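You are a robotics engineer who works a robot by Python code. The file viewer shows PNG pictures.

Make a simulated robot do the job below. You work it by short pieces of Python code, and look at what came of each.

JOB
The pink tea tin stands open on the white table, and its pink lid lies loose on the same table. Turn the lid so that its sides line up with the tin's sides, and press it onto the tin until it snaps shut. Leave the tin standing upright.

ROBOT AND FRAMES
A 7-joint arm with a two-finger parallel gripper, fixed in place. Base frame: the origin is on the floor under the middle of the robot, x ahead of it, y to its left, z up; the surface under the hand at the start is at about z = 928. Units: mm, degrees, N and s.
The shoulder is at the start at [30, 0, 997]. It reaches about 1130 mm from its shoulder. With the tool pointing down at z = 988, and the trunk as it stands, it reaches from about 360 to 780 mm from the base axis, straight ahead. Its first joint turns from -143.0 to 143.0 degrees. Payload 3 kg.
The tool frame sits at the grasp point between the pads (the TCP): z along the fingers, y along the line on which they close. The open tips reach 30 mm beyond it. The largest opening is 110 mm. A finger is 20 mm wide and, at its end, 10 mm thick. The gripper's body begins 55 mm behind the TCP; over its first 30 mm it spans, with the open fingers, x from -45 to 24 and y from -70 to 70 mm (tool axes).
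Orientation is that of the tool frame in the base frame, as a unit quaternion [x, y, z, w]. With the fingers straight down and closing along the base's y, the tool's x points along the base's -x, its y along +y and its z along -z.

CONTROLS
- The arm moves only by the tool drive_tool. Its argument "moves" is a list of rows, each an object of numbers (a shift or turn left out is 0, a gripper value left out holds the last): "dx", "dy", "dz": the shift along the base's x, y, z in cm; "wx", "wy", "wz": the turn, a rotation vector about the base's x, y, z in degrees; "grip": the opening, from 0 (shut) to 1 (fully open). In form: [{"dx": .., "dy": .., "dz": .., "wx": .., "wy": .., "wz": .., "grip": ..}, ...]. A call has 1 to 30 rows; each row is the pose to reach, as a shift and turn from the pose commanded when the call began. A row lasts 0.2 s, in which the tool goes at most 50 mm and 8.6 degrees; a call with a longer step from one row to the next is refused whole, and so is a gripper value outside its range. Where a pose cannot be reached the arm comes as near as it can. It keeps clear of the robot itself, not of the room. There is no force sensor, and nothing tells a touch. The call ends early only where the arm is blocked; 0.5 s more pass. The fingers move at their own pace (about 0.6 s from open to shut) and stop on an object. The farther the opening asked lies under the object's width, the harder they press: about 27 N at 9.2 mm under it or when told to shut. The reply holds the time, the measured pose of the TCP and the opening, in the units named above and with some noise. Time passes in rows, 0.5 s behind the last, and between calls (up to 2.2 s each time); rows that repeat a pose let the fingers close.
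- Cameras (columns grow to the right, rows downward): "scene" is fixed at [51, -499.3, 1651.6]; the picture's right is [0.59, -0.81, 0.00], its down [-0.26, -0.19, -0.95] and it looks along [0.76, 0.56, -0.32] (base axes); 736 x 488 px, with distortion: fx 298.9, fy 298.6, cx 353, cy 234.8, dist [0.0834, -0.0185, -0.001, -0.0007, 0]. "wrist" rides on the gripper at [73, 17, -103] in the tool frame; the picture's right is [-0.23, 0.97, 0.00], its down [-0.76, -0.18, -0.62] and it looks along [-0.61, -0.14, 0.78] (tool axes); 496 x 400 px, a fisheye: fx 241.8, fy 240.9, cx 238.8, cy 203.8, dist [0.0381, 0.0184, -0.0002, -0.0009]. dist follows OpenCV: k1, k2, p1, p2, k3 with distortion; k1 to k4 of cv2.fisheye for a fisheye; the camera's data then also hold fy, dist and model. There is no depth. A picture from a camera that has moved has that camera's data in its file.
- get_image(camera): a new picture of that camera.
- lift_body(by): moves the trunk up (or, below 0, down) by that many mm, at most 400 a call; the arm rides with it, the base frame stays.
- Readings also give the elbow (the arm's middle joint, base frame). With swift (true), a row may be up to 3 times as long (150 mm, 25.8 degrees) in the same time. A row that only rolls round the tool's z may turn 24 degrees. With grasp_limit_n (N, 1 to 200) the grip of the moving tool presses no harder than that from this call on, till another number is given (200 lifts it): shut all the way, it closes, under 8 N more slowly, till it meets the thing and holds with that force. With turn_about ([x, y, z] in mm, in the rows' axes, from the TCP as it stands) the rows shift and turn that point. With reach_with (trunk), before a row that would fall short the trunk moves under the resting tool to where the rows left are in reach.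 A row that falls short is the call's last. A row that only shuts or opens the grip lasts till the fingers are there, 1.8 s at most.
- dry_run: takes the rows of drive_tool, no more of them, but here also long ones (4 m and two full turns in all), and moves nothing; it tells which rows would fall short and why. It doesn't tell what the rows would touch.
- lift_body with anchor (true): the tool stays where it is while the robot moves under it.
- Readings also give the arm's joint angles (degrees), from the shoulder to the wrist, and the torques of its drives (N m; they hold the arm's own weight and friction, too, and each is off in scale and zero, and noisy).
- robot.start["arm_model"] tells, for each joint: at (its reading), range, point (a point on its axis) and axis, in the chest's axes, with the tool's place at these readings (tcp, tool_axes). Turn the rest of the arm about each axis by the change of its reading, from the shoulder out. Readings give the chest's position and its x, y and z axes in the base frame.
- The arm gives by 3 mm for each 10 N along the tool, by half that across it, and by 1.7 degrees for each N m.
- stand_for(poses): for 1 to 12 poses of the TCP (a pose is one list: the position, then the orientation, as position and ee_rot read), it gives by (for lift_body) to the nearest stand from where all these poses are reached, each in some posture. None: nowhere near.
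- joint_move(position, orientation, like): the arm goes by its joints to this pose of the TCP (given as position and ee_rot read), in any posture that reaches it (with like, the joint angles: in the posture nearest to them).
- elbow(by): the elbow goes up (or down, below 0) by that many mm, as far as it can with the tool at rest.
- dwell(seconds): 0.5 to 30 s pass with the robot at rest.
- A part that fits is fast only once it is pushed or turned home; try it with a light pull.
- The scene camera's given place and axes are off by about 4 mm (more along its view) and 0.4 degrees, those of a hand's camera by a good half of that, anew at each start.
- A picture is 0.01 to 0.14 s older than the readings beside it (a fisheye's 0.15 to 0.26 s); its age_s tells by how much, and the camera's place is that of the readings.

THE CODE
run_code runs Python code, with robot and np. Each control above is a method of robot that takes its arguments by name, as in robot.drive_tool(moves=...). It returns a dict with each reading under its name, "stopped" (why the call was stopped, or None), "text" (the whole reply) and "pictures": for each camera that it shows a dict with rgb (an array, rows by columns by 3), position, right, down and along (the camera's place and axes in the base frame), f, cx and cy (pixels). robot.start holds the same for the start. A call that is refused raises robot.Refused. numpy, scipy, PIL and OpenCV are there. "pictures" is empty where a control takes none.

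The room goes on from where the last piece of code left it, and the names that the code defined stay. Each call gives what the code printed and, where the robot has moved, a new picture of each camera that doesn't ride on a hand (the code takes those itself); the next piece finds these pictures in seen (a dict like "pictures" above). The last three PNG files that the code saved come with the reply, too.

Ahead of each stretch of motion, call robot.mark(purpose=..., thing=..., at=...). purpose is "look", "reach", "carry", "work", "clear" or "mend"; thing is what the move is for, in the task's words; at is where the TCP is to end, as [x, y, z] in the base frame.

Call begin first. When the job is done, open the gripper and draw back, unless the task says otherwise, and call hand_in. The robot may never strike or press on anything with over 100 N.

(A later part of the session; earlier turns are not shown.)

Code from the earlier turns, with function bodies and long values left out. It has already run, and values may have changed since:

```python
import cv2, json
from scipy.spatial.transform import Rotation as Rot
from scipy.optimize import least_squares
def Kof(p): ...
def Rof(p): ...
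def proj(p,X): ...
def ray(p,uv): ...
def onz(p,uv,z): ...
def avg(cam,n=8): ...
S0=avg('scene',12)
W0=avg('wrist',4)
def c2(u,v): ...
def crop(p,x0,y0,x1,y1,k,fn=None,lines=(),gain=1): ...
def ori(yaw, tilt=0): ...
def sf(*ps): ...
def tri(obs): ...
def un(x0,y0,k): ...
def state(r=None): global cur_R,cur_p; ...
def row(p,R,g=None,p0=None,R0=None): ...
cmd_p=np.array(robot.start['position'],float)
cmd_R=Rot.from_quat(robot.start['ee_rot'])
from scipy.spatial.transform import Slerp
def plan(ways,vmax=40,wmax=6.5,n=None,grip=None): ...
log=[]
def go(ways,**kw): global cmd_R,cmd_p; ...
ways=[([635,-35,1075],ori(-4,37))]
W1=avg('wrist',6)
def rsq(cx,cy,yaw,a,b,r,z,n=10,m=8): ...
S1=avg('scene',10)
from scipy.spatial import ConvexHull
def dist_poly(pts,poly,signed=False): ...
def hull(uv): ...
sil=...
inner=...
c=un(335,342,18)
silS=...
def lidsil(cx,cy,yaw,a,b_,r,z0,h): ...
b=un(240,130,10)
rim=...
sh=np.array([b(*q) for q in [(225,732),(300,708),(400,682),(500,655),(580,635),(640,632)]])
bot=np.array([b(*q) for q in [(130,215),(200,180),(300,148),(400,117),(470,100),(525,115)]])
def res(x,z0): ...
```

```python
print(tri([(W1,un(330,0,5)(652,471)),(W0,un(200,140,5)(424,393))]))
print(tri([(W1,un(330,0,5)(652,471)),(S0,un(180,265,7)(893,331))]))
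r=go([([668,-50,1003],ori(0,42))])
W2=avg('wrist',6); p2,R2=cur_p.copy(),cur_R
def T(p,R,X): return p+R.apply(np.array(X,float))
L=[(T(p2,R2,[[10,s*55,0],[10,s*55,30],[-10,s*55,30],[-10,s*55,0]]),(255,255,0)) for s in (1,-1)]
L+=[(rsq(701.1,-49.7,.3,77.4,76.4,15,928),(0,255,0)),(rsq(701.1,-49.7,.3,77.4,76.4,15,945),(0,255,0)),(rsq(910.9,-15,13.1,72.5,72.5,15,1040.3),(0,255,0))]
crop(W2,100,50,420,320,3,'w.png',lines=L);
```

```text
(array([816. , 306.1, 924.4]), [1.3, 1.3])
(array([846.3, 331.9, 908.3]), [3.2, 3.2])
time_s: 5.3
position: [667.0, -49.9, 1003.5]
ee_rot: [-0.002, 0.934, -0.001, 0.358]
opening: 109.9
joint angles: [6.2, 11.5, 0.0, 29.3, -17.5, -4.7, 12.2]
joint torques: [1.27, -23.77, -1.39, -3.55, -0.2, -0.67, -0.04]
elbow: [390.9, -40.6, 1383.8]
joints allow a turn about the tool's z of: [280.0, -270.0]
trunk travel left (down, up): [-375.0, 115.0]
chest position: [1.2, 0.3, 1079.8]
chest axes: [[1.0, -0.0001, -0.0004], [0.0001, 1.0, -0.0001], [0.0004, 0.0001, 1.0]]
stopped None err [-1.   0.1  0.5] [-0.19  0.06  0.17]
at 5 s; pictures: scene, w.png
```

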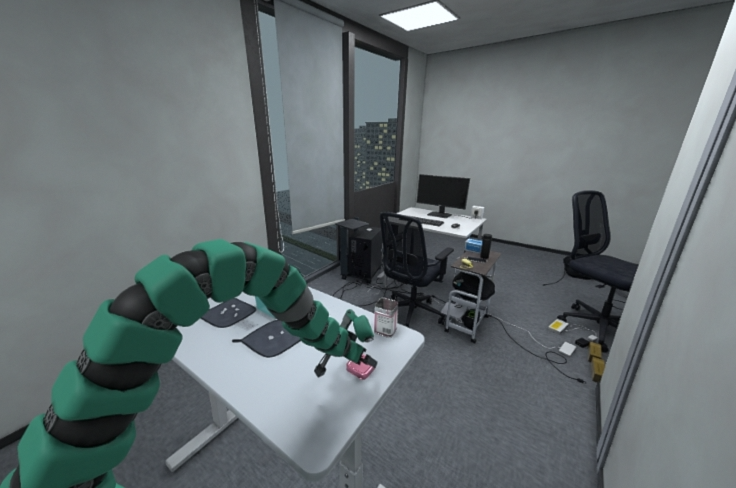

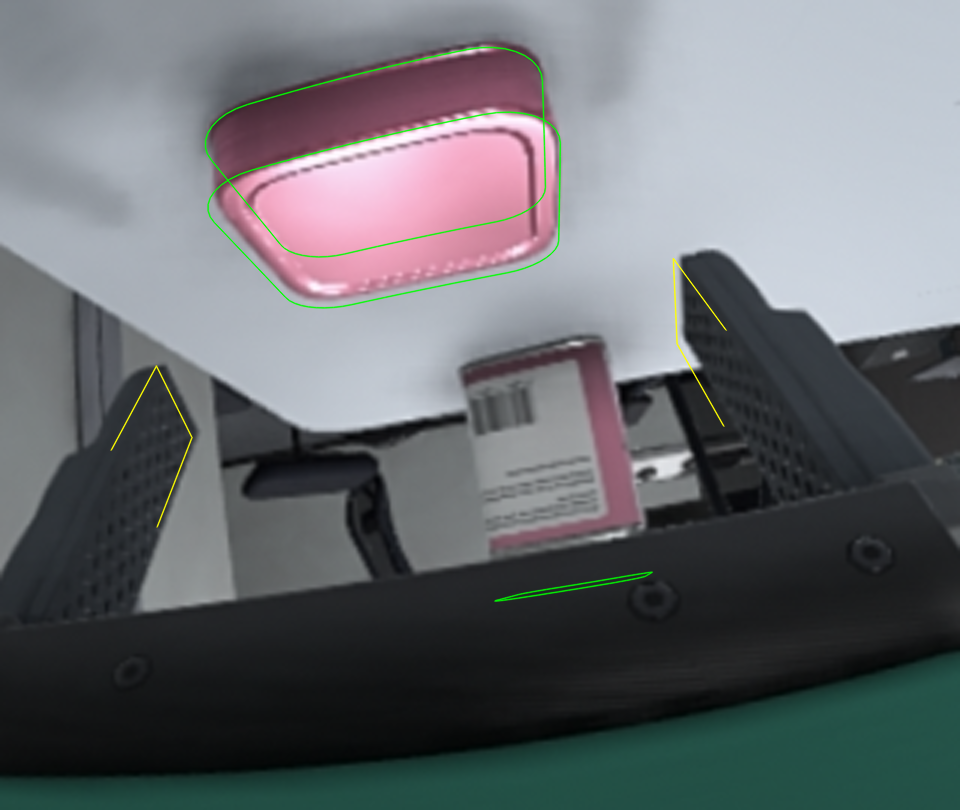

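```python
crop(W2,160,55,295,160,8,'w.png'); crop(W2,135,155,185,225,12,'f1.png',gain=1.8); crop(W2,310,120,380,200,12,'f2.png',gain=1.8);
```

```text
at 5 s; pictures: w.png, f1.png, f2.png
```

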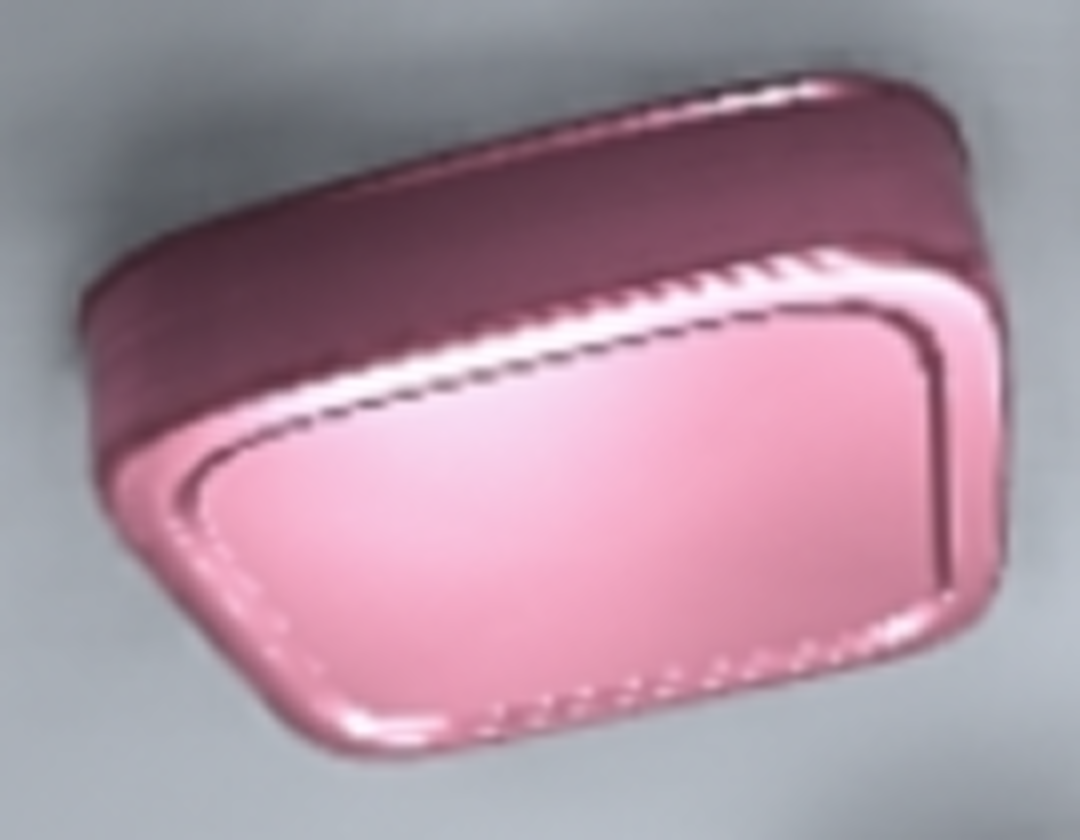

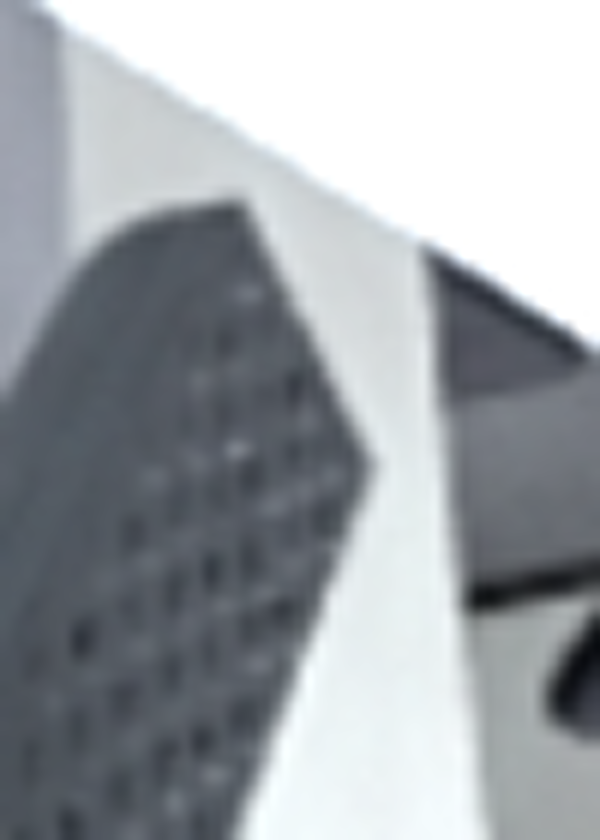

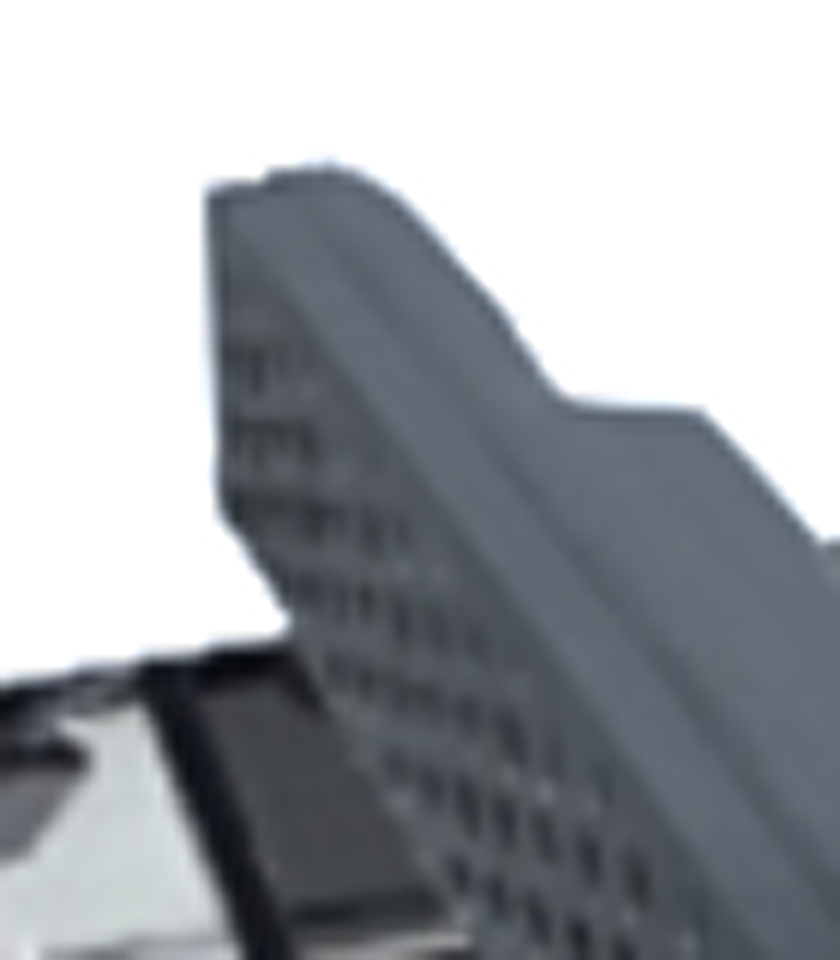

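```python
for W_,r_ in ((W0,robot.start),(W1,log[0]),(W2,log[1])):
    R_=Rot.from_quat(r_['ee_rot']); print(R_.inv().apply(W_['position']-np.array(r_['position'])).round(2), R_.inv().apply(Rof(W_)).round(4).tolist())
print([robot.get_image(camera='wrist')['pictures']['wrist']['position'] for _ in range(3)])
cpos=np.array([73,17,-103.]); 
al=-cpos+np.array([0,0,-9.]);al=np.array([-0.6075,-0.1415,0.7816]); rt=np.array([-0.2268,0.9739,0]); dn=np.cross(al,rt)
CT=dict(W2); CT.update(position=cpos,right=rt,down=dn,along=al)
def corr(p,m):
    R=Rof(p); q=dict(p); q['position']=p['position']+np.array(m[:3])@R
    Rn=Rot.from_rotvec(np.radians(m[3:6])).as_matrix()@R
    q['right'],q['down'],q['along']=Rn; return q
b=un(160,55,8)
sil2=np.array([b(*q) for q in [(80,320),(110,275),(200,228),(300,192),(400,162),(500,135),(600,112),(700,90),(820,72),(900,82),(955,120),(985,230),(1005,330),(1008,450),(1004,570),(985,618),(930,648),(800,683),(700,706),(600,728),(500,748),(400,762),(330,752),(280,716),(200,630),(130,548),(97,490)]])
inner2=np.array([b(*q) for q in [(183,500),(215,460),(295,424),(370,403),(480,375),(590,347),(700,323),(830,307),(900,322),(933,370),(940,470),(945,570)]])
f1=un(135,155,12);f2=un(310,120,12)
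tips=np.array([f1(243,200),f1(377,465),f2(207,188),f2(220,512)])
tipX=np.array([[10,-55,30],[-10,-55,30],[10,55,30],[-10,55,30.]])
speck=[(W1,un(330,0,5)(652,471)),(W0,un(200,140,5)(424,393))]
silL={1:(W1,sil,inner),2:(W2,sil2,inner2)}
def lidsil(cx,cy,yaw,a,b_,r,z0,h,bead=0.7):
    return np.vstack([rsq(cx,cy,yaw,a+2*bead,b_+2*bead,r+bead,z0+.7),rsq(cx,cy,yaw,a,b_,r,z0+h-2),rsq(cx,cy,yaw,a-3,b_-3,r-1.5,z0+h)])
def res(x):
    m=x[:6]; ms=x[6:12]; z0=x[12]; cx,cy,yaw,a,b_,r,h,ins,hi=x[13:22]; sx,sy,tw,tz=x[22:26]
    o=[m[:3]/2*.4,m[3:]/.25*.4,ms[:3]/4*.4,ms[3:]/.4*.4,[(z0-928)/3*.4,(tw-10)/1*.4,(tz-30)/.7*.4]]
    for Wp,s_,i_ in silL.values():
        q=corr(Wp,m)
        o+=[dist_poly(s_,hull(proj(q,lidsil(cx,cy,yaw,a,b_,r,z0,h)))),dist_poly(i_,proj(q,rsq(cx,cy,yaw,a-2*ins,b_-2*ins,max(r-ins,5),z0+hi)))]
    o+=[dist_poly(silS,hull(proj(corr(S0,ms),lidsil(cx,cy,yaw,a,b_,r,z0,h))))]
    X=tipX.copy();X[:,0]*=tw/10;X[:,2]=tz
    o+=[(proj(corr(CT,m),X)-tips).ravel()]
    for Wp,uv in speck: o+=[(proj(corr(Wp,m),[sx,sy,z0])-uv).ravel()]
    return np.concatenate(o)
x0=np.r_[np.zeros(12),928,701,-50,0,77,77,15,18,7,18,816,306,10,30]
f=least_squares(res,x0); np.set_printoptions(suppress=True,linewidth=160)
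x=f.x;print(x[:6].round(2),x[6:12].round(2),x[12].round(2),x[13:22].round(2),x[22:].round(2),np.sqrt(np.mean(f.fun**2)))
print((np.sqrt(np.diag(np.linalg.inv(f.jac.T@f.jac)))*.4).round(2)); print(f.fun[-12:].round(2))
M=x[:6].copy();MS=x[6:12].copy();Z0=x[12];LID=x[13:22].copy()
cx,cy,yaw,a,b_,r,h,ins,hi=LID
crop(corr(W2,M),160,55,295,160,8,'w.png',lines=[(rsq(cx,cy,yaw,a+1.4,b_+1.4,r+.7,Z0+.7),(0,255,0)),(rsq(cx,cy,yaw,a,b_,r,Z0+h-2),(0,255,0)),(rsq(cx,cy,yaw,a-2*ins,b_-2*ins,r-ins,Z0+hi),(0,255,255))]);
```

```text
[  71.64   18.16 -101.8 ] [[-0.2249, 0.9744, 0.0], [-0.7616, -0.1758, -0.6237], [-0.6078, -0.1403, 0.7816]]
[  72.9    17.42 -102.4 ] [[-0.2274, 0.9738, 0.0012], [-0.7613, -0.177, -0.6237], [-0.6072, -0.1428, 0.7816]]
[  72.63   17.68 -100.57] [[-0.2266, 0.974, -0.0004], [-0.7605, -0.1771, -0.6248], [-0.6086, -0.1413, 0.7808]]
[array([ 545.7,  -32.5, 1029.7]), array([ 545.7,  -32.5, 1029.7]), array([ 545.7,  -32.5, 1029.7])]
[-4.04  0.82  1.13 -0.22 -0.97 -0.18] [-0.3  -0.13  0.57  0.06  0.14  0.06] 923.08 [706.22 -50.37   1.36  78.6   77.58  16.54  18.52   7.05  17.8 ] [817.15 313.13   9.43  29.31] 0.40672799949790217
[0.39 0.53 0.57 0.09 0.13 0.07 3.52 3.57 3.59 0.19 0.23 0.36 0.65 0.81 0.18 0.25 0.51 0.32 0.37 0.36 0.15 0.22 1.29 1.36 0.15 0.63]
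[ 0.23 -0.4  -0.09  0.27  0.    0.24 -0.27 -0.13 -0.36 -0.7   0.4   0.43]
at 5 s; pictures: w.png
```

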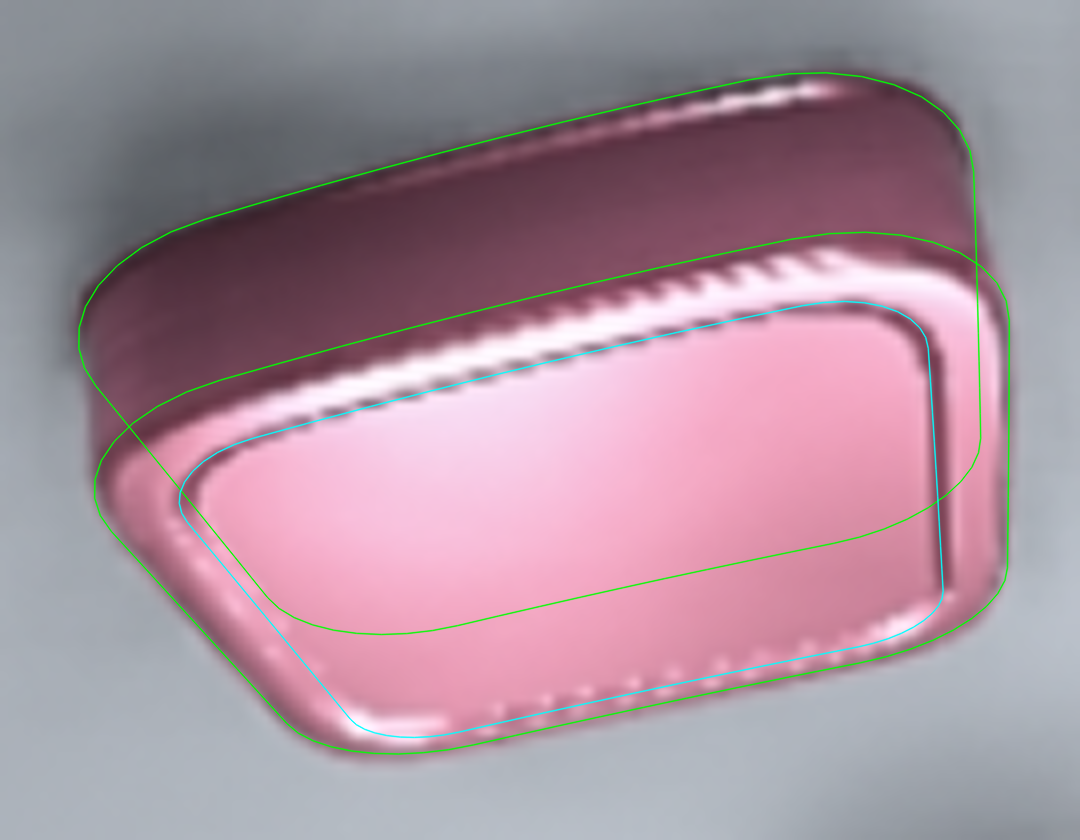

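```python
W2b=avg('wrist',8)
g=lambda p:p['rgb'].mean(2).astype(np.float32)[55:160,160:295]
print(cv2.phaseCorrelate(g(W2),g(W2b)), np.abs(g(W2)-g(W2b)).mean(), W2['position'],W2b['position'],W2b['age_s'])
rr=robot.get_image(camera='wrist'); print(rr['text'],rr['taken'])
def res2(x):
    m=x[:6]; ms=x[6:12]; z0=x[12]; cx,cy,yaw,a,b_,r,h,ins,hi=x[13:22]; sx,sy,tw,tz,ri,bead=x[22:28]; N=x[28:].reshape(3,6)
    o=[m[:3]/1.5*.4,m[3:]/.2*.4,ms[:3]/3*.4,ms[3:]/.3*.4,[(z0-928)/3*.4,(tw-10)/1*.4,(tz-30)/.7*.4,(bead-.7)/.5*.4,(a-b_)/.3*.4],(N/[.6,.6,.6,.12,.12,.12]*.4).ravel()]
    for k,(Wp,s_,i_) in silL.items():
        q=corr(Wp,m+N[k])
        o+=[dist_poly(s_,hull(proj(q,lidsil(cx,cy,yaw,a,b_,r,z0,h,bead)))),dist_poly(i_,proj(q,rsq(cx,cy,yaw,a-2*ins,b_-2*ins,ri,z0+hi)))]
    o+=[dist_poly(silS,hull(proj(corr(S0,ms),lidsil(cx,cy,yaw,a,b_,r,z0,h,bead))))]
    X=tipX.copy();X[:,0]*=tw/10;X[:,2]=tz
    o+=[(proj(corr(CT,m),X)-tips).ravel()]
    for (Wp,uv),k in zip(speck,(1,0)): o+=[(proj(corr(Wp,m+N[k]),[sx,sy,z0])-uv).ravel()]
    return np.concatenate(o)
x0=np.r_[np.zeros(12),928,701,-50,0,77,77,15,18,7,18,816,306,10,30,12,.7,np.zeros(18)]
f=least_squares(res2,x0)
x=f.x;print(x[:6].round(2),x[6:12].round(2),x[12].round(2),x[13:22].round(2),x[22:28].round(2),x[28:].reshape(3,6).round(2),np.sqrt(np.mean(f.fun**2)),sep='\n')
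print((np.sqrt(np.diag(np.linalg.inv(f.jac.T@f.jac)))*.4).round(2)); print(f.fun[-12:].round(2))
M=x[:6].copy();MS=x[6:12].copy();Z0=x[12];LID=x[13:22].copy()
cx,cy,yaw,a,b_,r,h,ins,hi=LID; ri,bead=x[26:28]
crop(corr(W2,M+x[40:46]),160,55,295,160,8,'w.png',lines=[(rsq(cx,cy,yaw,a+2*bead,b_+2*bead,r+bead,Z0+.7),(0,255,0)),(rsq(cx,cy,yaw,a,b_,r,Z0+h-2),(0,255,0)),(rsq(cx,cy,yaw,a-2*ins,b_-2*ins,ri,Z0+hi),(0,255,255))]);
```

```text
((0.5091148469055042, 0.002375702231198318), 0.9972282906782153) 0.29286596 [ 545.7  -32.5 1029.7] [ 545.7  -32.5 1029.7] 0.217
taken 
[-1.48 -0.21  1.21  0.13 -0.12 -0.09]
[-0.34  0.07  0.61  0.05  0.1  -0.01]
923.55
[705.37 -50.99   0.71  76.62  76.56  14.71  19.45   6.19  17.98]
[818.8  306.66   9.42  29.36  12.47   0.79]
[[ 0.13  0.18 -0.04  0.07 -0.06 -0.01]
 [ 0.35 -0.44  0.62 -0.08 -0.06  0.05]
 [-0.44  0.53 -0.75  0.07  0.04 -0.07]]
0.25106791410788654
[0.52 0.57 0.57 0.15 0.17 0.1  2.65 2.69 2.83 0.14 0.18 0.27 1.06 1.17 0.58 0.28 0.56 0.51 0.45 0.35 0.19 0.27 1.84 1.92 0.15 0.62 0.54 0.22 0.59 0.58 0.6
 0.1  0.11 0.12 0.5  0.51 0.48 0.1  0.1  0.1  0.5  0.5  0.49 0.11 0.11 0.11]
[ 0.13 -0.26 -0.01  0.2  -0.07  0.13 -0.14 -0.14 -0.13 -0.28  0.15  0.19]
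at 5 s; pictures: w.png
```

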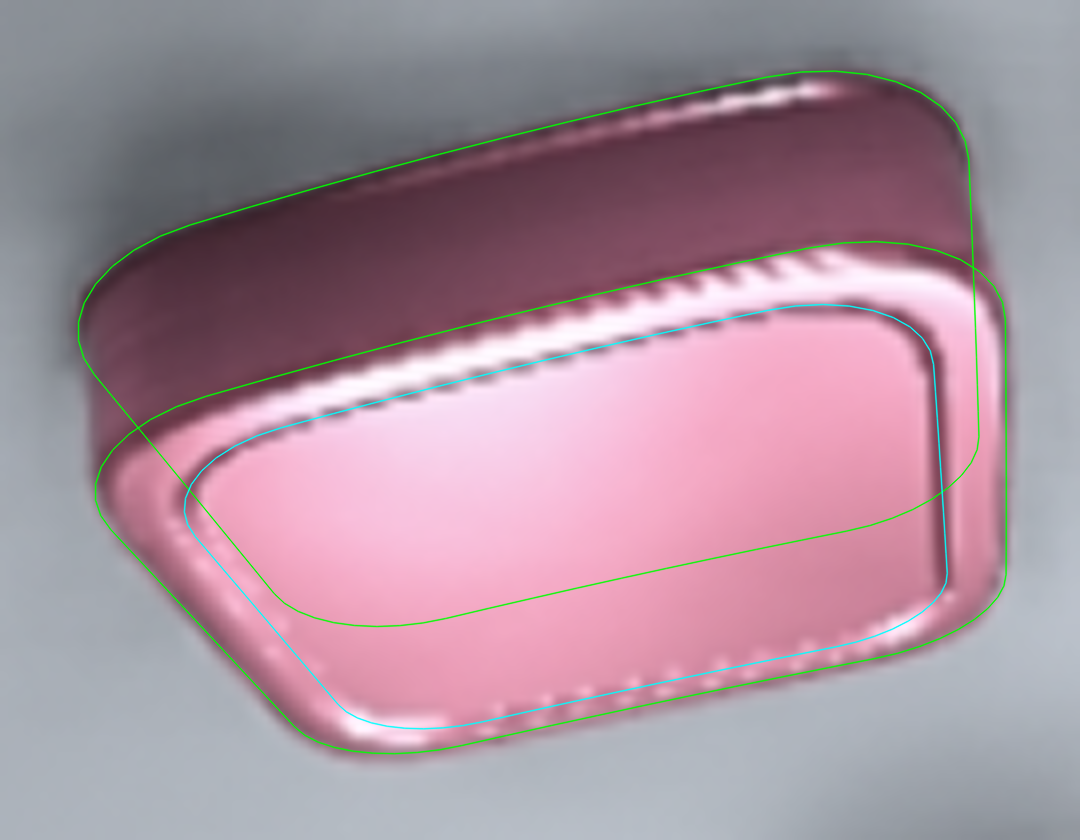

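```python
robot.mark(purpose='reach',thing='pink lid',at=[693.5,-51,956.5])
r=go([([693.5,-51,956.5],ori(0.7,42))],n=5,grip=0.85)
W3=avg('wrist',8); p3,R3=cur_p.copy(),cur_R
L=[(rsq(cx,cy,yaw,a+2*bead,b_+2*bead,r_+bead,Z0+.7),(0,255,0)) for r_ in [LID[5]]]+[(rsq(cx,cy,yaw,a,b_,LID[5],Z0+h-2),(0,255,0))]
crop(corr(W3,M),120,90,380,260,4,'w.png',lines=L);
S3=avg('scene',6); crop(S3,300,310,410,410,9,'s.png');
```

```text
time_s: 6.7
position: [692.9, -49.9, 956.8]
ee_rot: [-0.006, 0.934, 0.001, 0.357]
opening: 94.0
joint angles: [6.3, 14.2, -0.2, 27.8, -17.4, -5.3, 11.9]
joint torques: [0.99, -24.19, -1.56, -2.51, -0.16, -0.81, 0.04]
elbow: [420.0, -42.8, 1347.9]
joints allow a turn about the tool's z of: [280.0, -260.0]
trunk travel left (down, up): [-375.0, 115.0]
chest position: [1.3, 0.2, 1079.8]
chest axes: [[1.0, -0.0001, -0.0005], [0.0001, 1.0, 0.0], [0.0005, 0.0, 1.0]]
stopped None err [-0.6  1.1  0.3] [-0.14  0.16 -0.02]
at 7 s; pictures: scene, w.png, s.png
```

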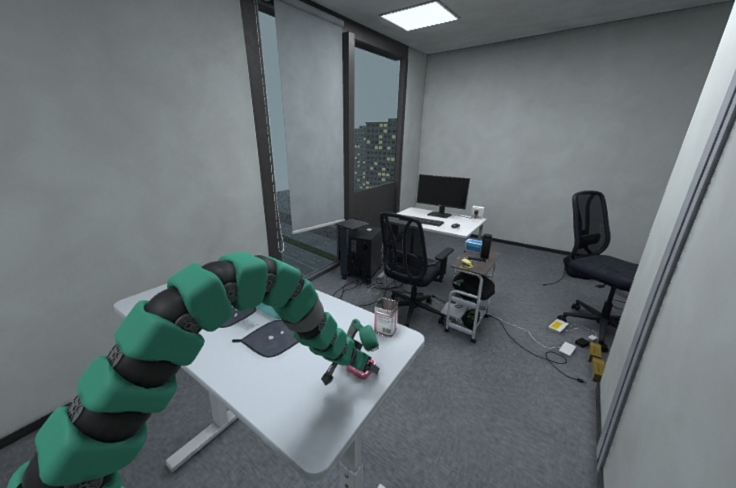

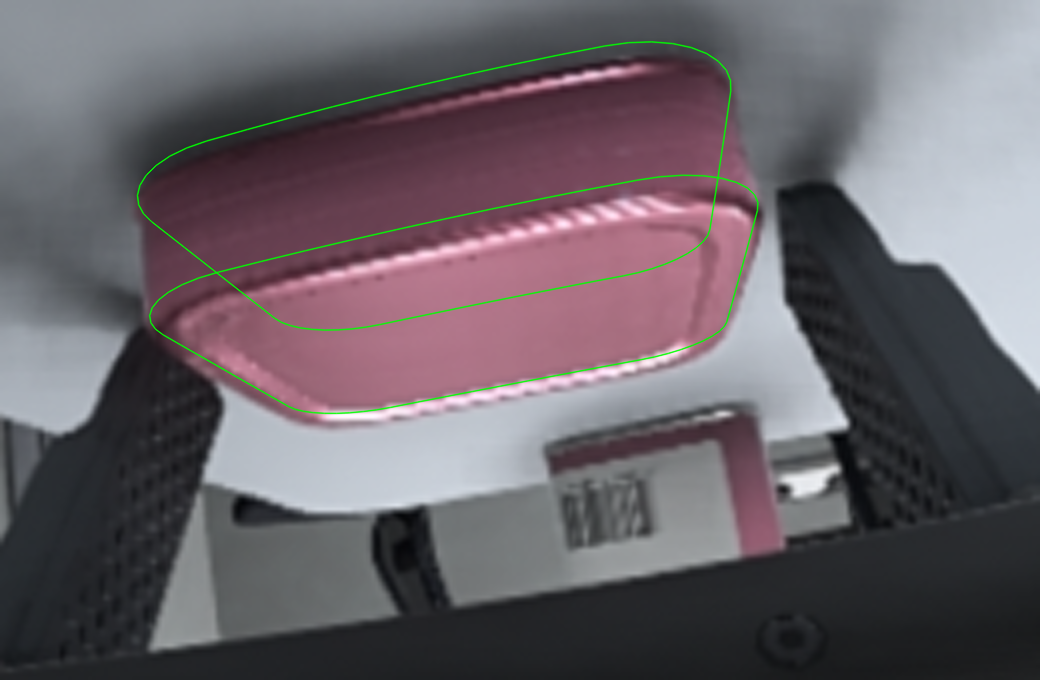

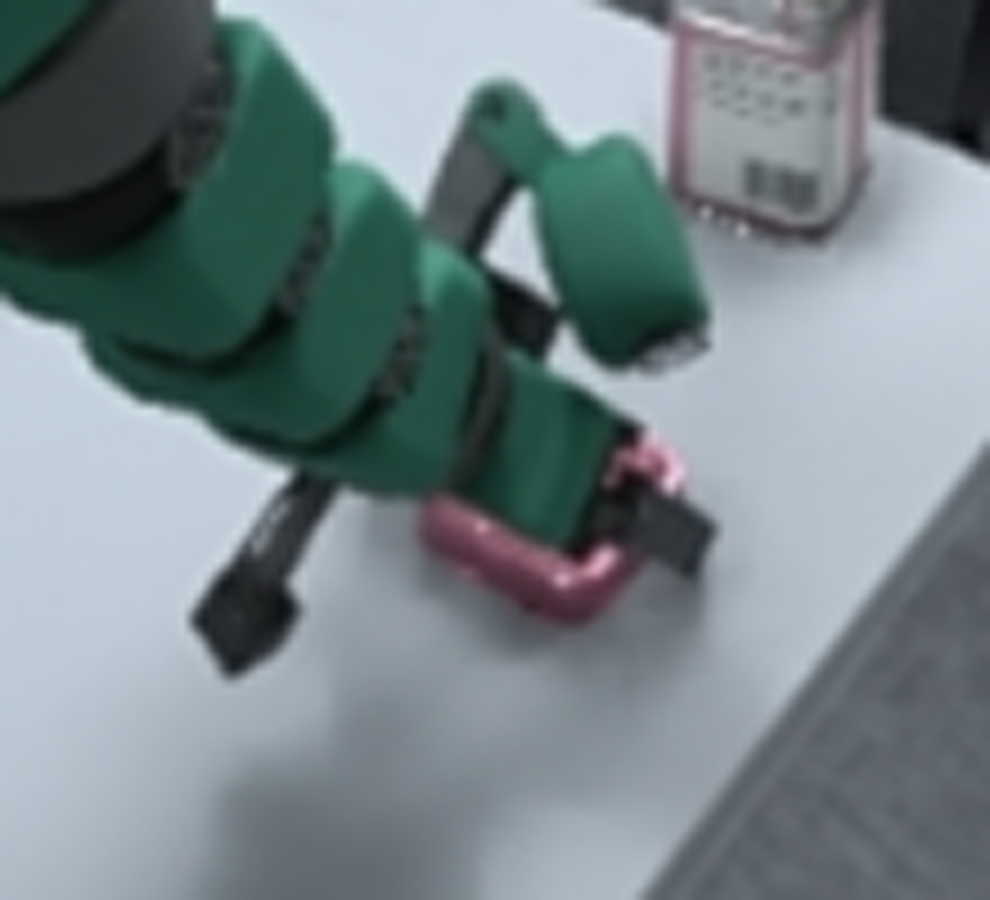

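```python
r=robot.drive_tool(moves=[{'grip':0.0}]); state(r); log.append(r); print(r['text'])
W4=avg('wrist',8); p4,R4=cur_p.copy(),cur_R
print(W3['position'],W4['position'],W3['along'],W4['along'])
crop(W4,140,90,340,215,5,'w.png',gain=1.3);
```

```text
time_s: 7.8
position: [693.2, -49.9, 956.7]
ee_rot: [-0.006, 0.933, 0.004, 0.359]
opening: 81.0
joint angles: [6.3, 14.2, -0.1, 27.8, -17.5, -5.5, 11.8]
joint torques: [0.69, -23.75, -1.46, -2.23, -0.36, -0.81, 0.06]
elbow: [423.6, -41.6, 1345.4]
joints allow a turn about the tool's z of: [280.0, -260.0]
trunk travel left (down, up): [-375.0, 115.0]
chest position: [1.4, 0.2, 1079.8]
chest axes: [[1.0, 0.0, -0.0006], [0.0, 1.0, 0.0], [0.0006, 0.0, 1.0]]
[571.5 -35.3 985. ] [569.7 -34.2 984.4] [ 0.9751 -0.1296 -0.1795] [ 0.9764 -0.1251 -0.1761]
at 8 s; pictures: scene, w.png
```

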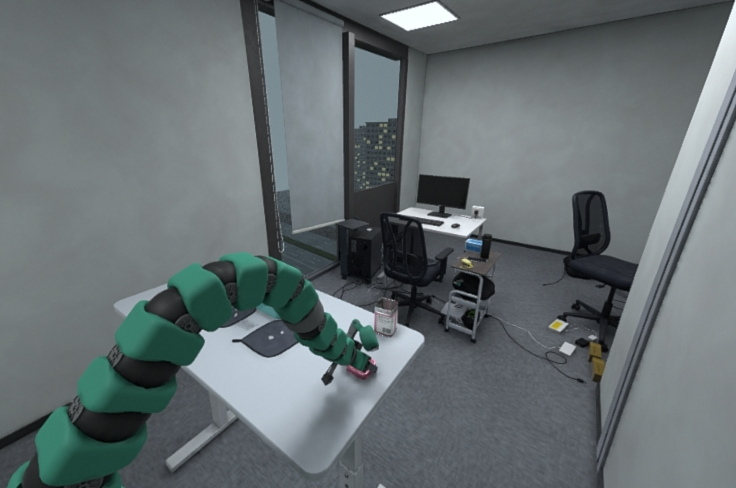

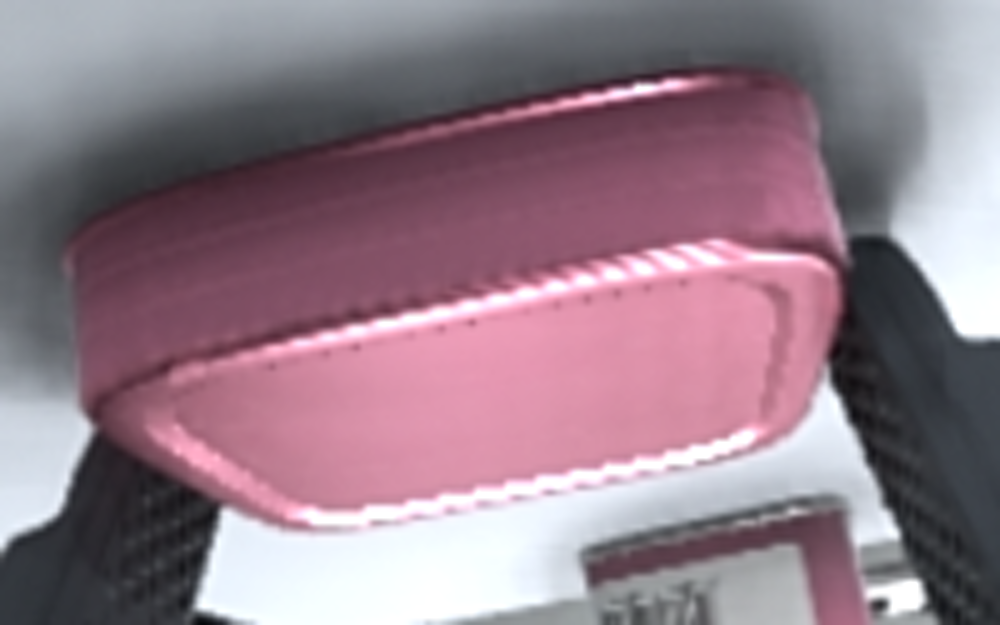

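```python
W4b=avg('wrist',8); print(np.abs(W4b['rgb']-W4['rgb']).mean(), W4b['position'])
q=corr(CT,M); q['rgb']=W4b['rgb']
L=[]
for w_,col in ((40.5,(255,255,0)),(38.3,(0,255,255))):
    L+=[(np.array([[9.4,s*w_,-10],[9.4,s*w_,29.4],[-9.4,s*w_,29.4],[-9.4,s*w_,-10]]),col) for s in (1,-1)]
crop(q,120,90,380,270,4,'w.png',lines=L,gain=1.8)
q['rgb']=W3['rgb']
crop(q,120,90,380,270,4,'w3.png',lines=[(np.array([[9.4,s*47,-10],[9.4,s*47,29.4],[-9.4,s*47,29.4],[-9.4,s*47,-10]]),(255,255,0)) for s in (1,-1)],gain=1.8);
```

```text
3.362036710349462 [569.7 -34.2 984.4]
at 8 s; pictures: w.png, w3.png
```

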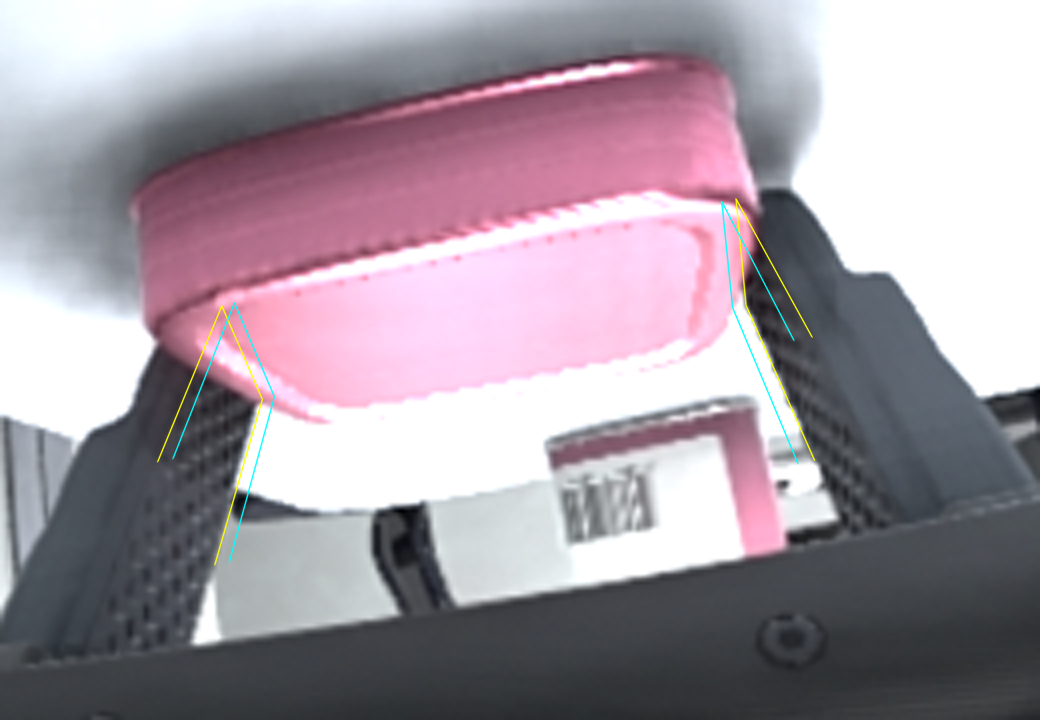

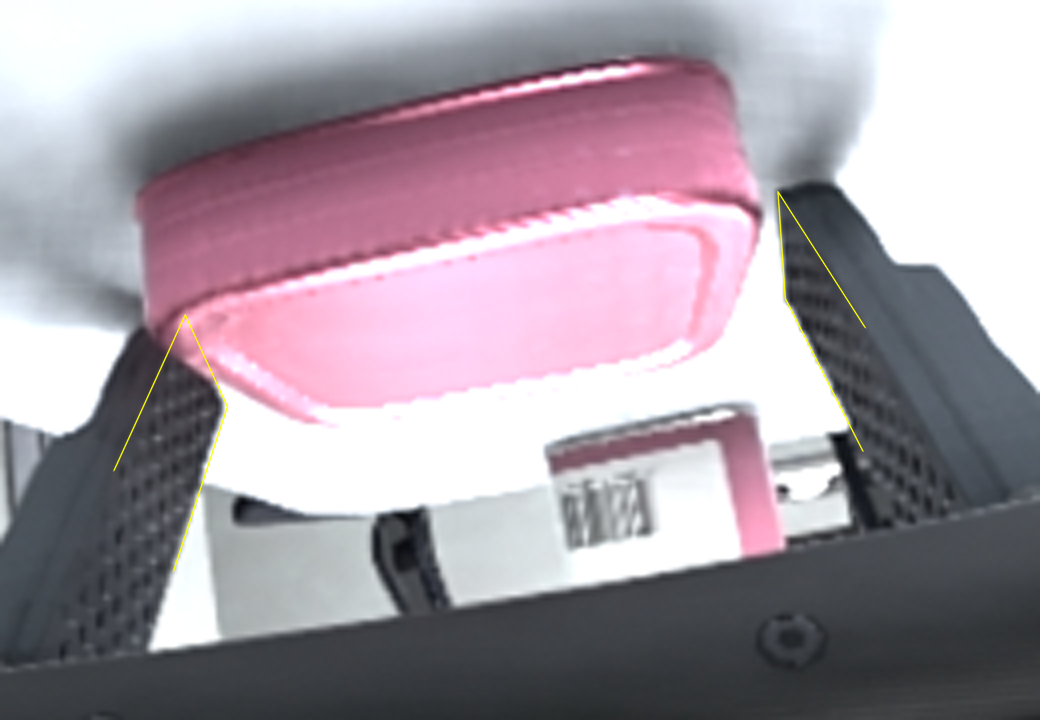

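```python
def rest(x,z0):
    cx,cy,yaw,a,r,h,hs=x; q=corr(W1,M)
    return np.r_[dist_poly(rim,proj(q,rsq(cx,cy,yaw,a-3,a-3,r-1.5,z0+h))),dist_poly(sh,proj(q,rsq(cx,cy,yaw,a,a,r,z0+hs))),dist_poly(bot,proj(q,rsq(cx,cy,yaw,a+1,a+1,r,z0)))]
f=least_squares(rest,[922,-19,10,76,13,110,92],args=(924.5,)); print(f.x.round(2))
tx,ty,tyaw=f.x[:3]
u=np.array([np.cos(np.radians(tyaw)),np.sin(np.radians(tyaw)),0])
tgt=np.array([tx,ty,1119])-12*u; print(tgt)
ways=[([700,-50,990],ori(1.5,42)),([775,-40,1085],ori(7,42)),(tgt,ori(tyaw,42))]
rows=plan(ways,vmax=32); print(len(rows)); d=robot.dry_run(moves=rows)['text']; print(d)
if d.startswith('every'):
    robot.mark(purpose='carry',thing='pink lid',at=[float(tgt[0]),float(tgt[1]),1055.])
    r=go(ways,vmax=32)
    W5=avg('wrist',8); p5,R5=cur_p.copy(),cur_R; c5=(cmd_p.copy(),cmd_R)
    crop(W5,110,0,380,230,4,'w.png',gain=1.2)
    S5=avg('scene',8); crop(S5,345,255,425,345,11,'s.png');
```

```text
[920.46 -16.12  13.18  77.26  16.75 114.61  93.6 ]
[ 908.77543981  -18.85525461 1119.        ]
14
every row is in reach
time_s: 11.2
position: [909.5, -19.0, 1119.5]
ee_rot: [-0.108, 0.927, 0.038, 0.356]
opening: 81.0
joint angles: [-21.7, 25.4, 17.6, -0.2, 11.6, 21.5, -30.0]
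joint torques: [0.61, -28.67, -3.98, -5.31, 0.51, -0.84, 0.04]
elbow: [521.2, -6.0, 1283.1]
joints allow a turn about the tool's z of: [200.0, -160.0]
trunk travel left (down, up): [-375.0, 115.0]
chest position: [1.6, 0.2, 1079.8]
chest axes: [[1.0, 0.0, -0.0008], [0.0, 1.0, 0.0], [0.0008, 0.0, 1.0]]
stopped None err [ 0.7 -0.1  0.5] [-0.37 -0.06 -0.03]
at 11 s; pictures: scene, w.png, s.png
```

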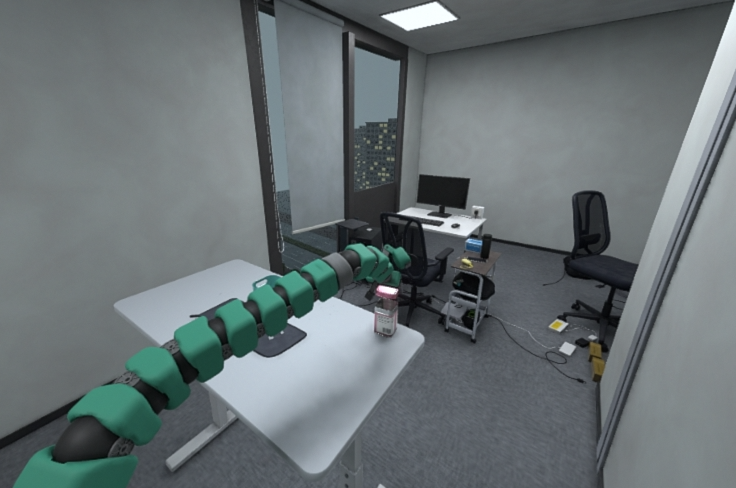

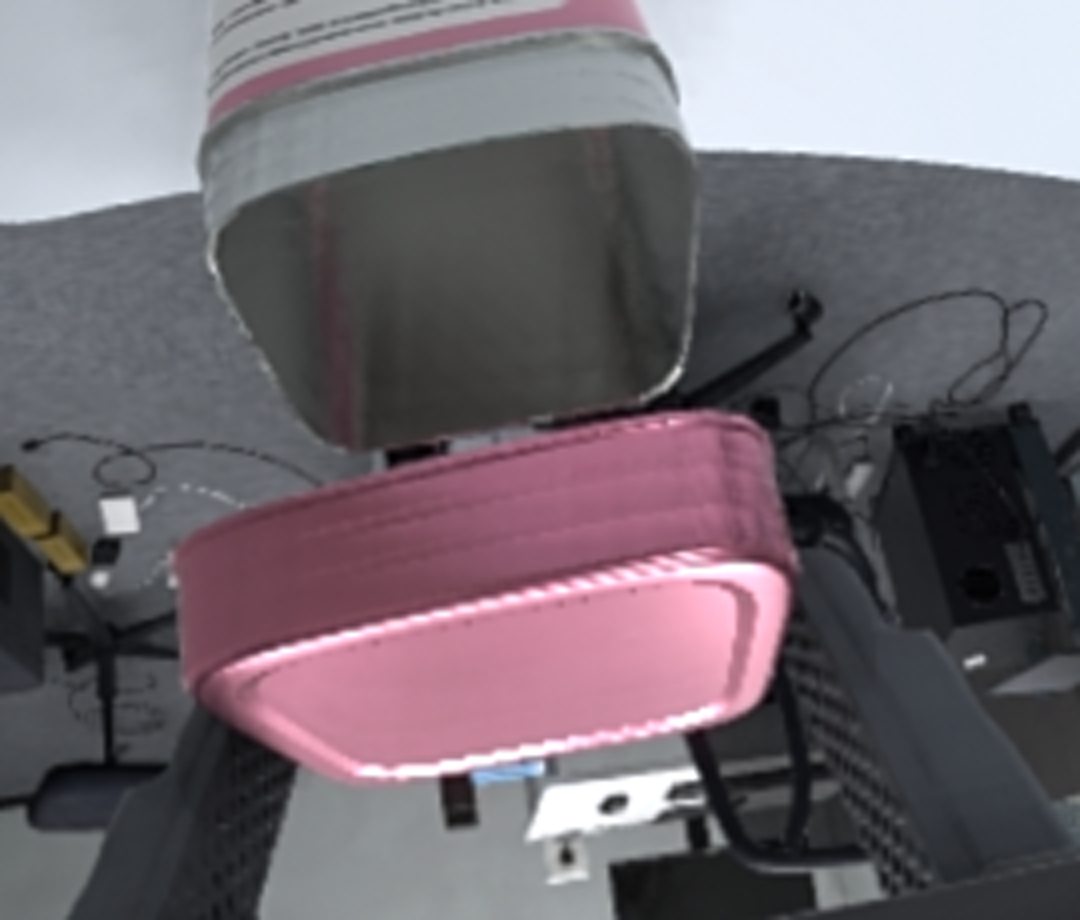

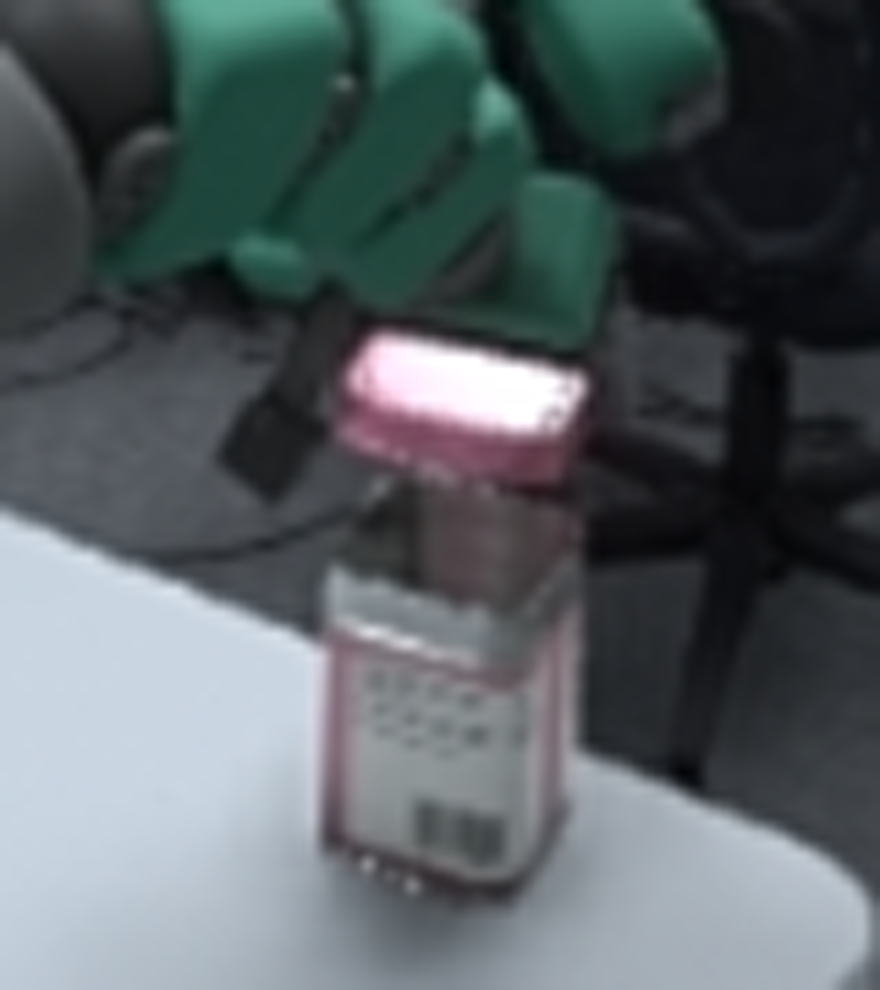

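```python
W5=avg('wrist',12)
crop(W5,150,0,295,122,8,'w.png',gain=1.5); crop(W5,145,95,320,205,7,'w2.png',gain=1.2); crop(W4b,145,95,320,205,7,'w3.png',gain=1.2);
```

```text
at 11 s; pictures: w.png, w2.png, w3.png
```

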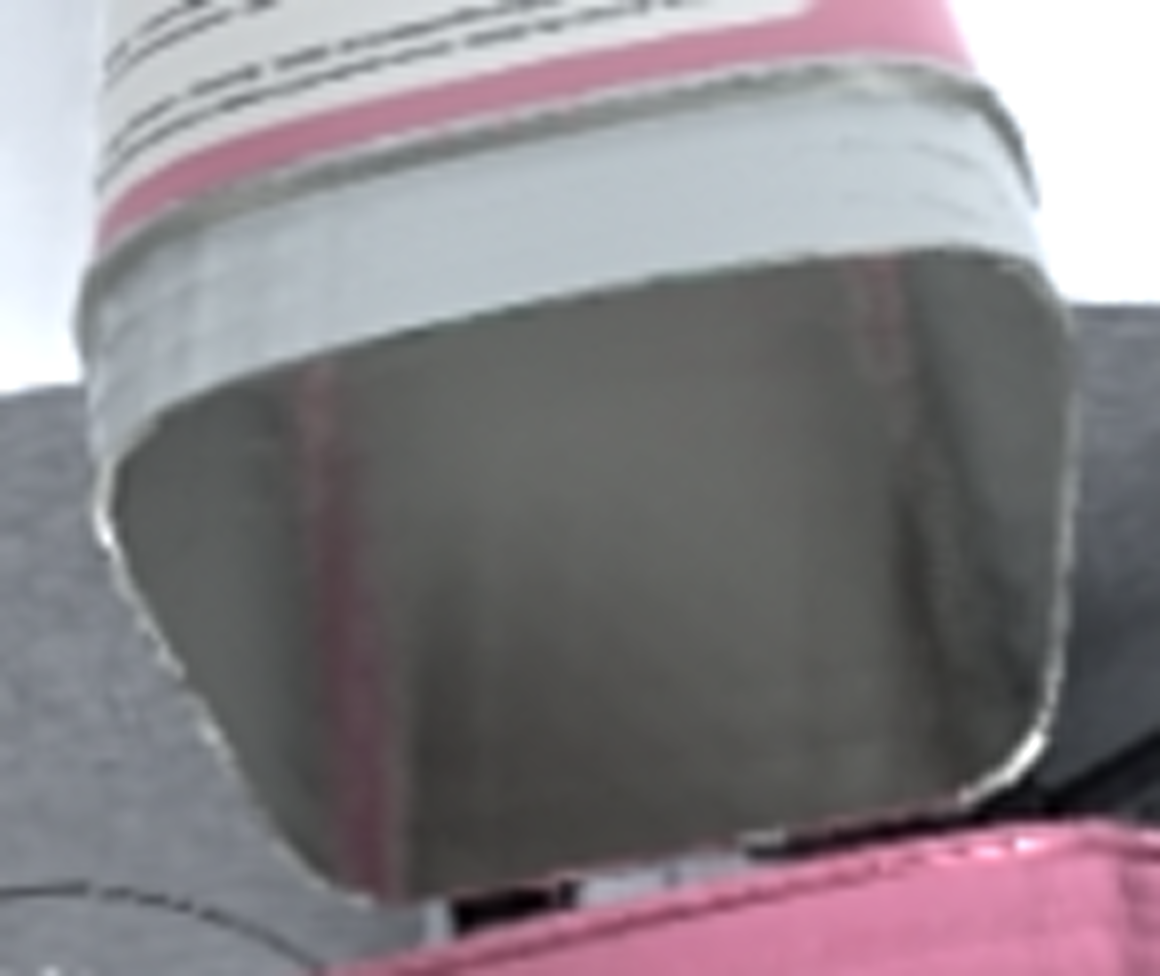

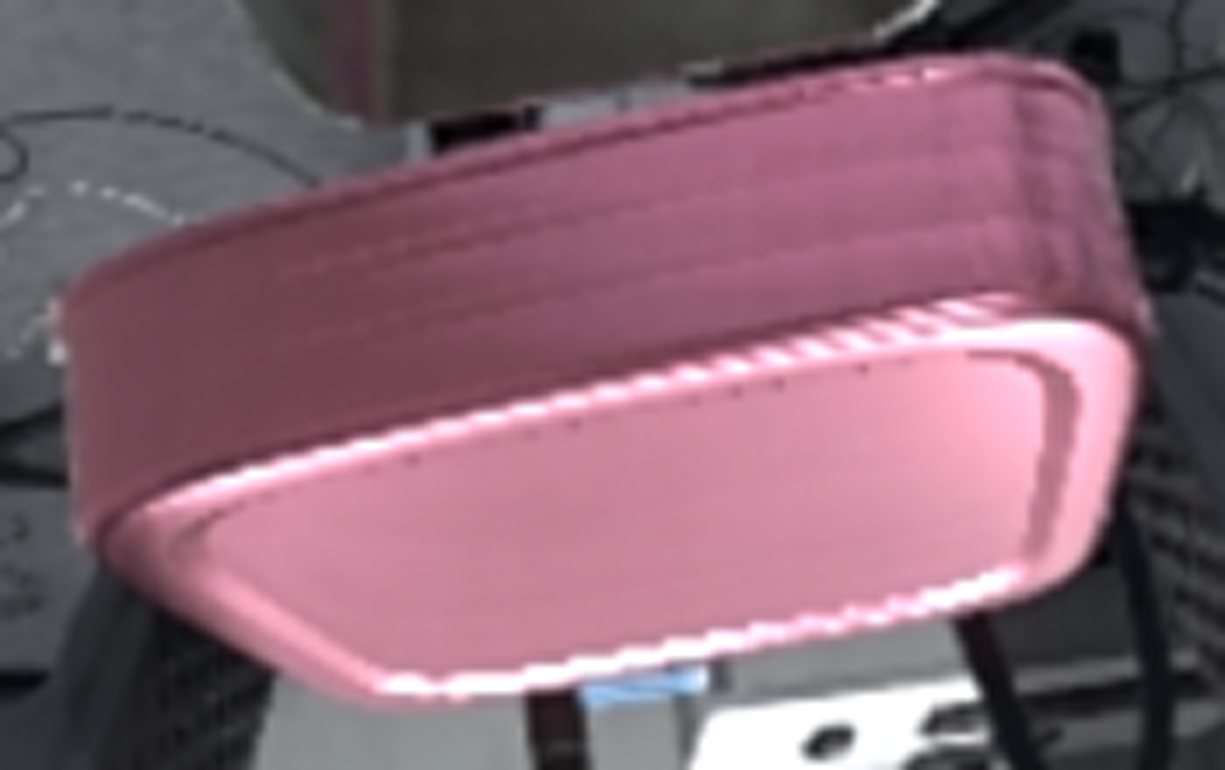

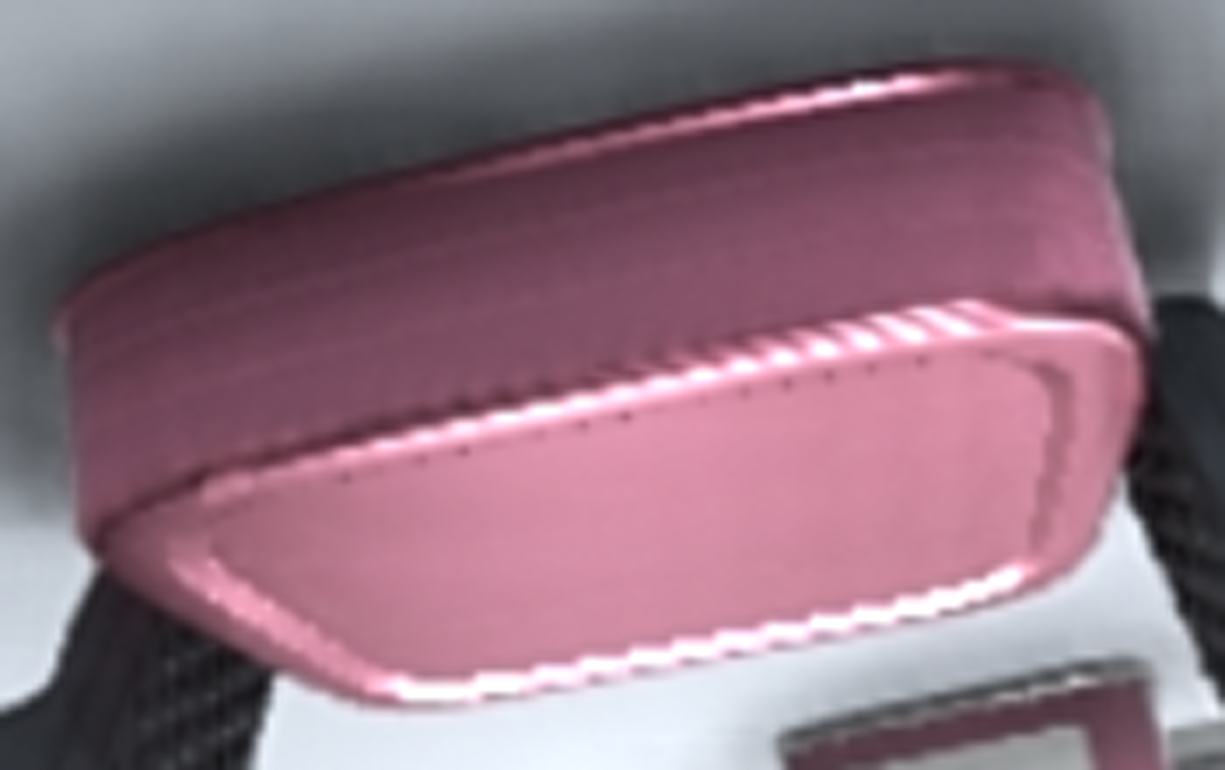

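```python
crop(W2b,245,150,325,245,11,'w.png',gain=1.3); crop(W4b,245,178,325,235,13,'w2.png',gain=1.3); crop(W3,145,95,320,205,7,'w3.png',gain=1.2);
b=un(150,0,8)
rim5=np.array([b(*q) for q in [(104,520),(118,463),(160,415),(230,380),(330,348),(430,324),(530,301),(630,281),(730,266),(830,254),(930,247),(1000,256),(1055,295),(1073,360),(1071,470),(1064,580),(1053,690),(1038,745),(1005,778),(965,797),(870,815),(765,837),(650,860),(520,886),(420,903),(365,903),(315,880),(270,830),(212,737),(168,660),(128,590)]])
q=corr(W5,M)
for z in (1036,1038,1040,1042):
    f=least_squares(lambda x:dist_poly(rim5,proj(q,rsq(x[0],x[1],x[2],x[3],x[4],x[5],z))),[920,-16,13,74,74,15]); print(z,f.x.round(2),np.sqrt(np.mean(f.fun**2)).round(2))
```

```text
1036 [919.18 -15.04   9.65  75.17  74.96  15.42] 0.36
1038 [916.78 -15.35   9.65  73.81  73.6   15.14] 0.36
1040 [914.38 -15.66   9.65  72.45  72.24  14.86] 0.36
1042 [911.98 -15.98   9.65  71.08  70.88  14.58] 0.36
at 11 s; pictures: w.png, w2.png, w3.png
```

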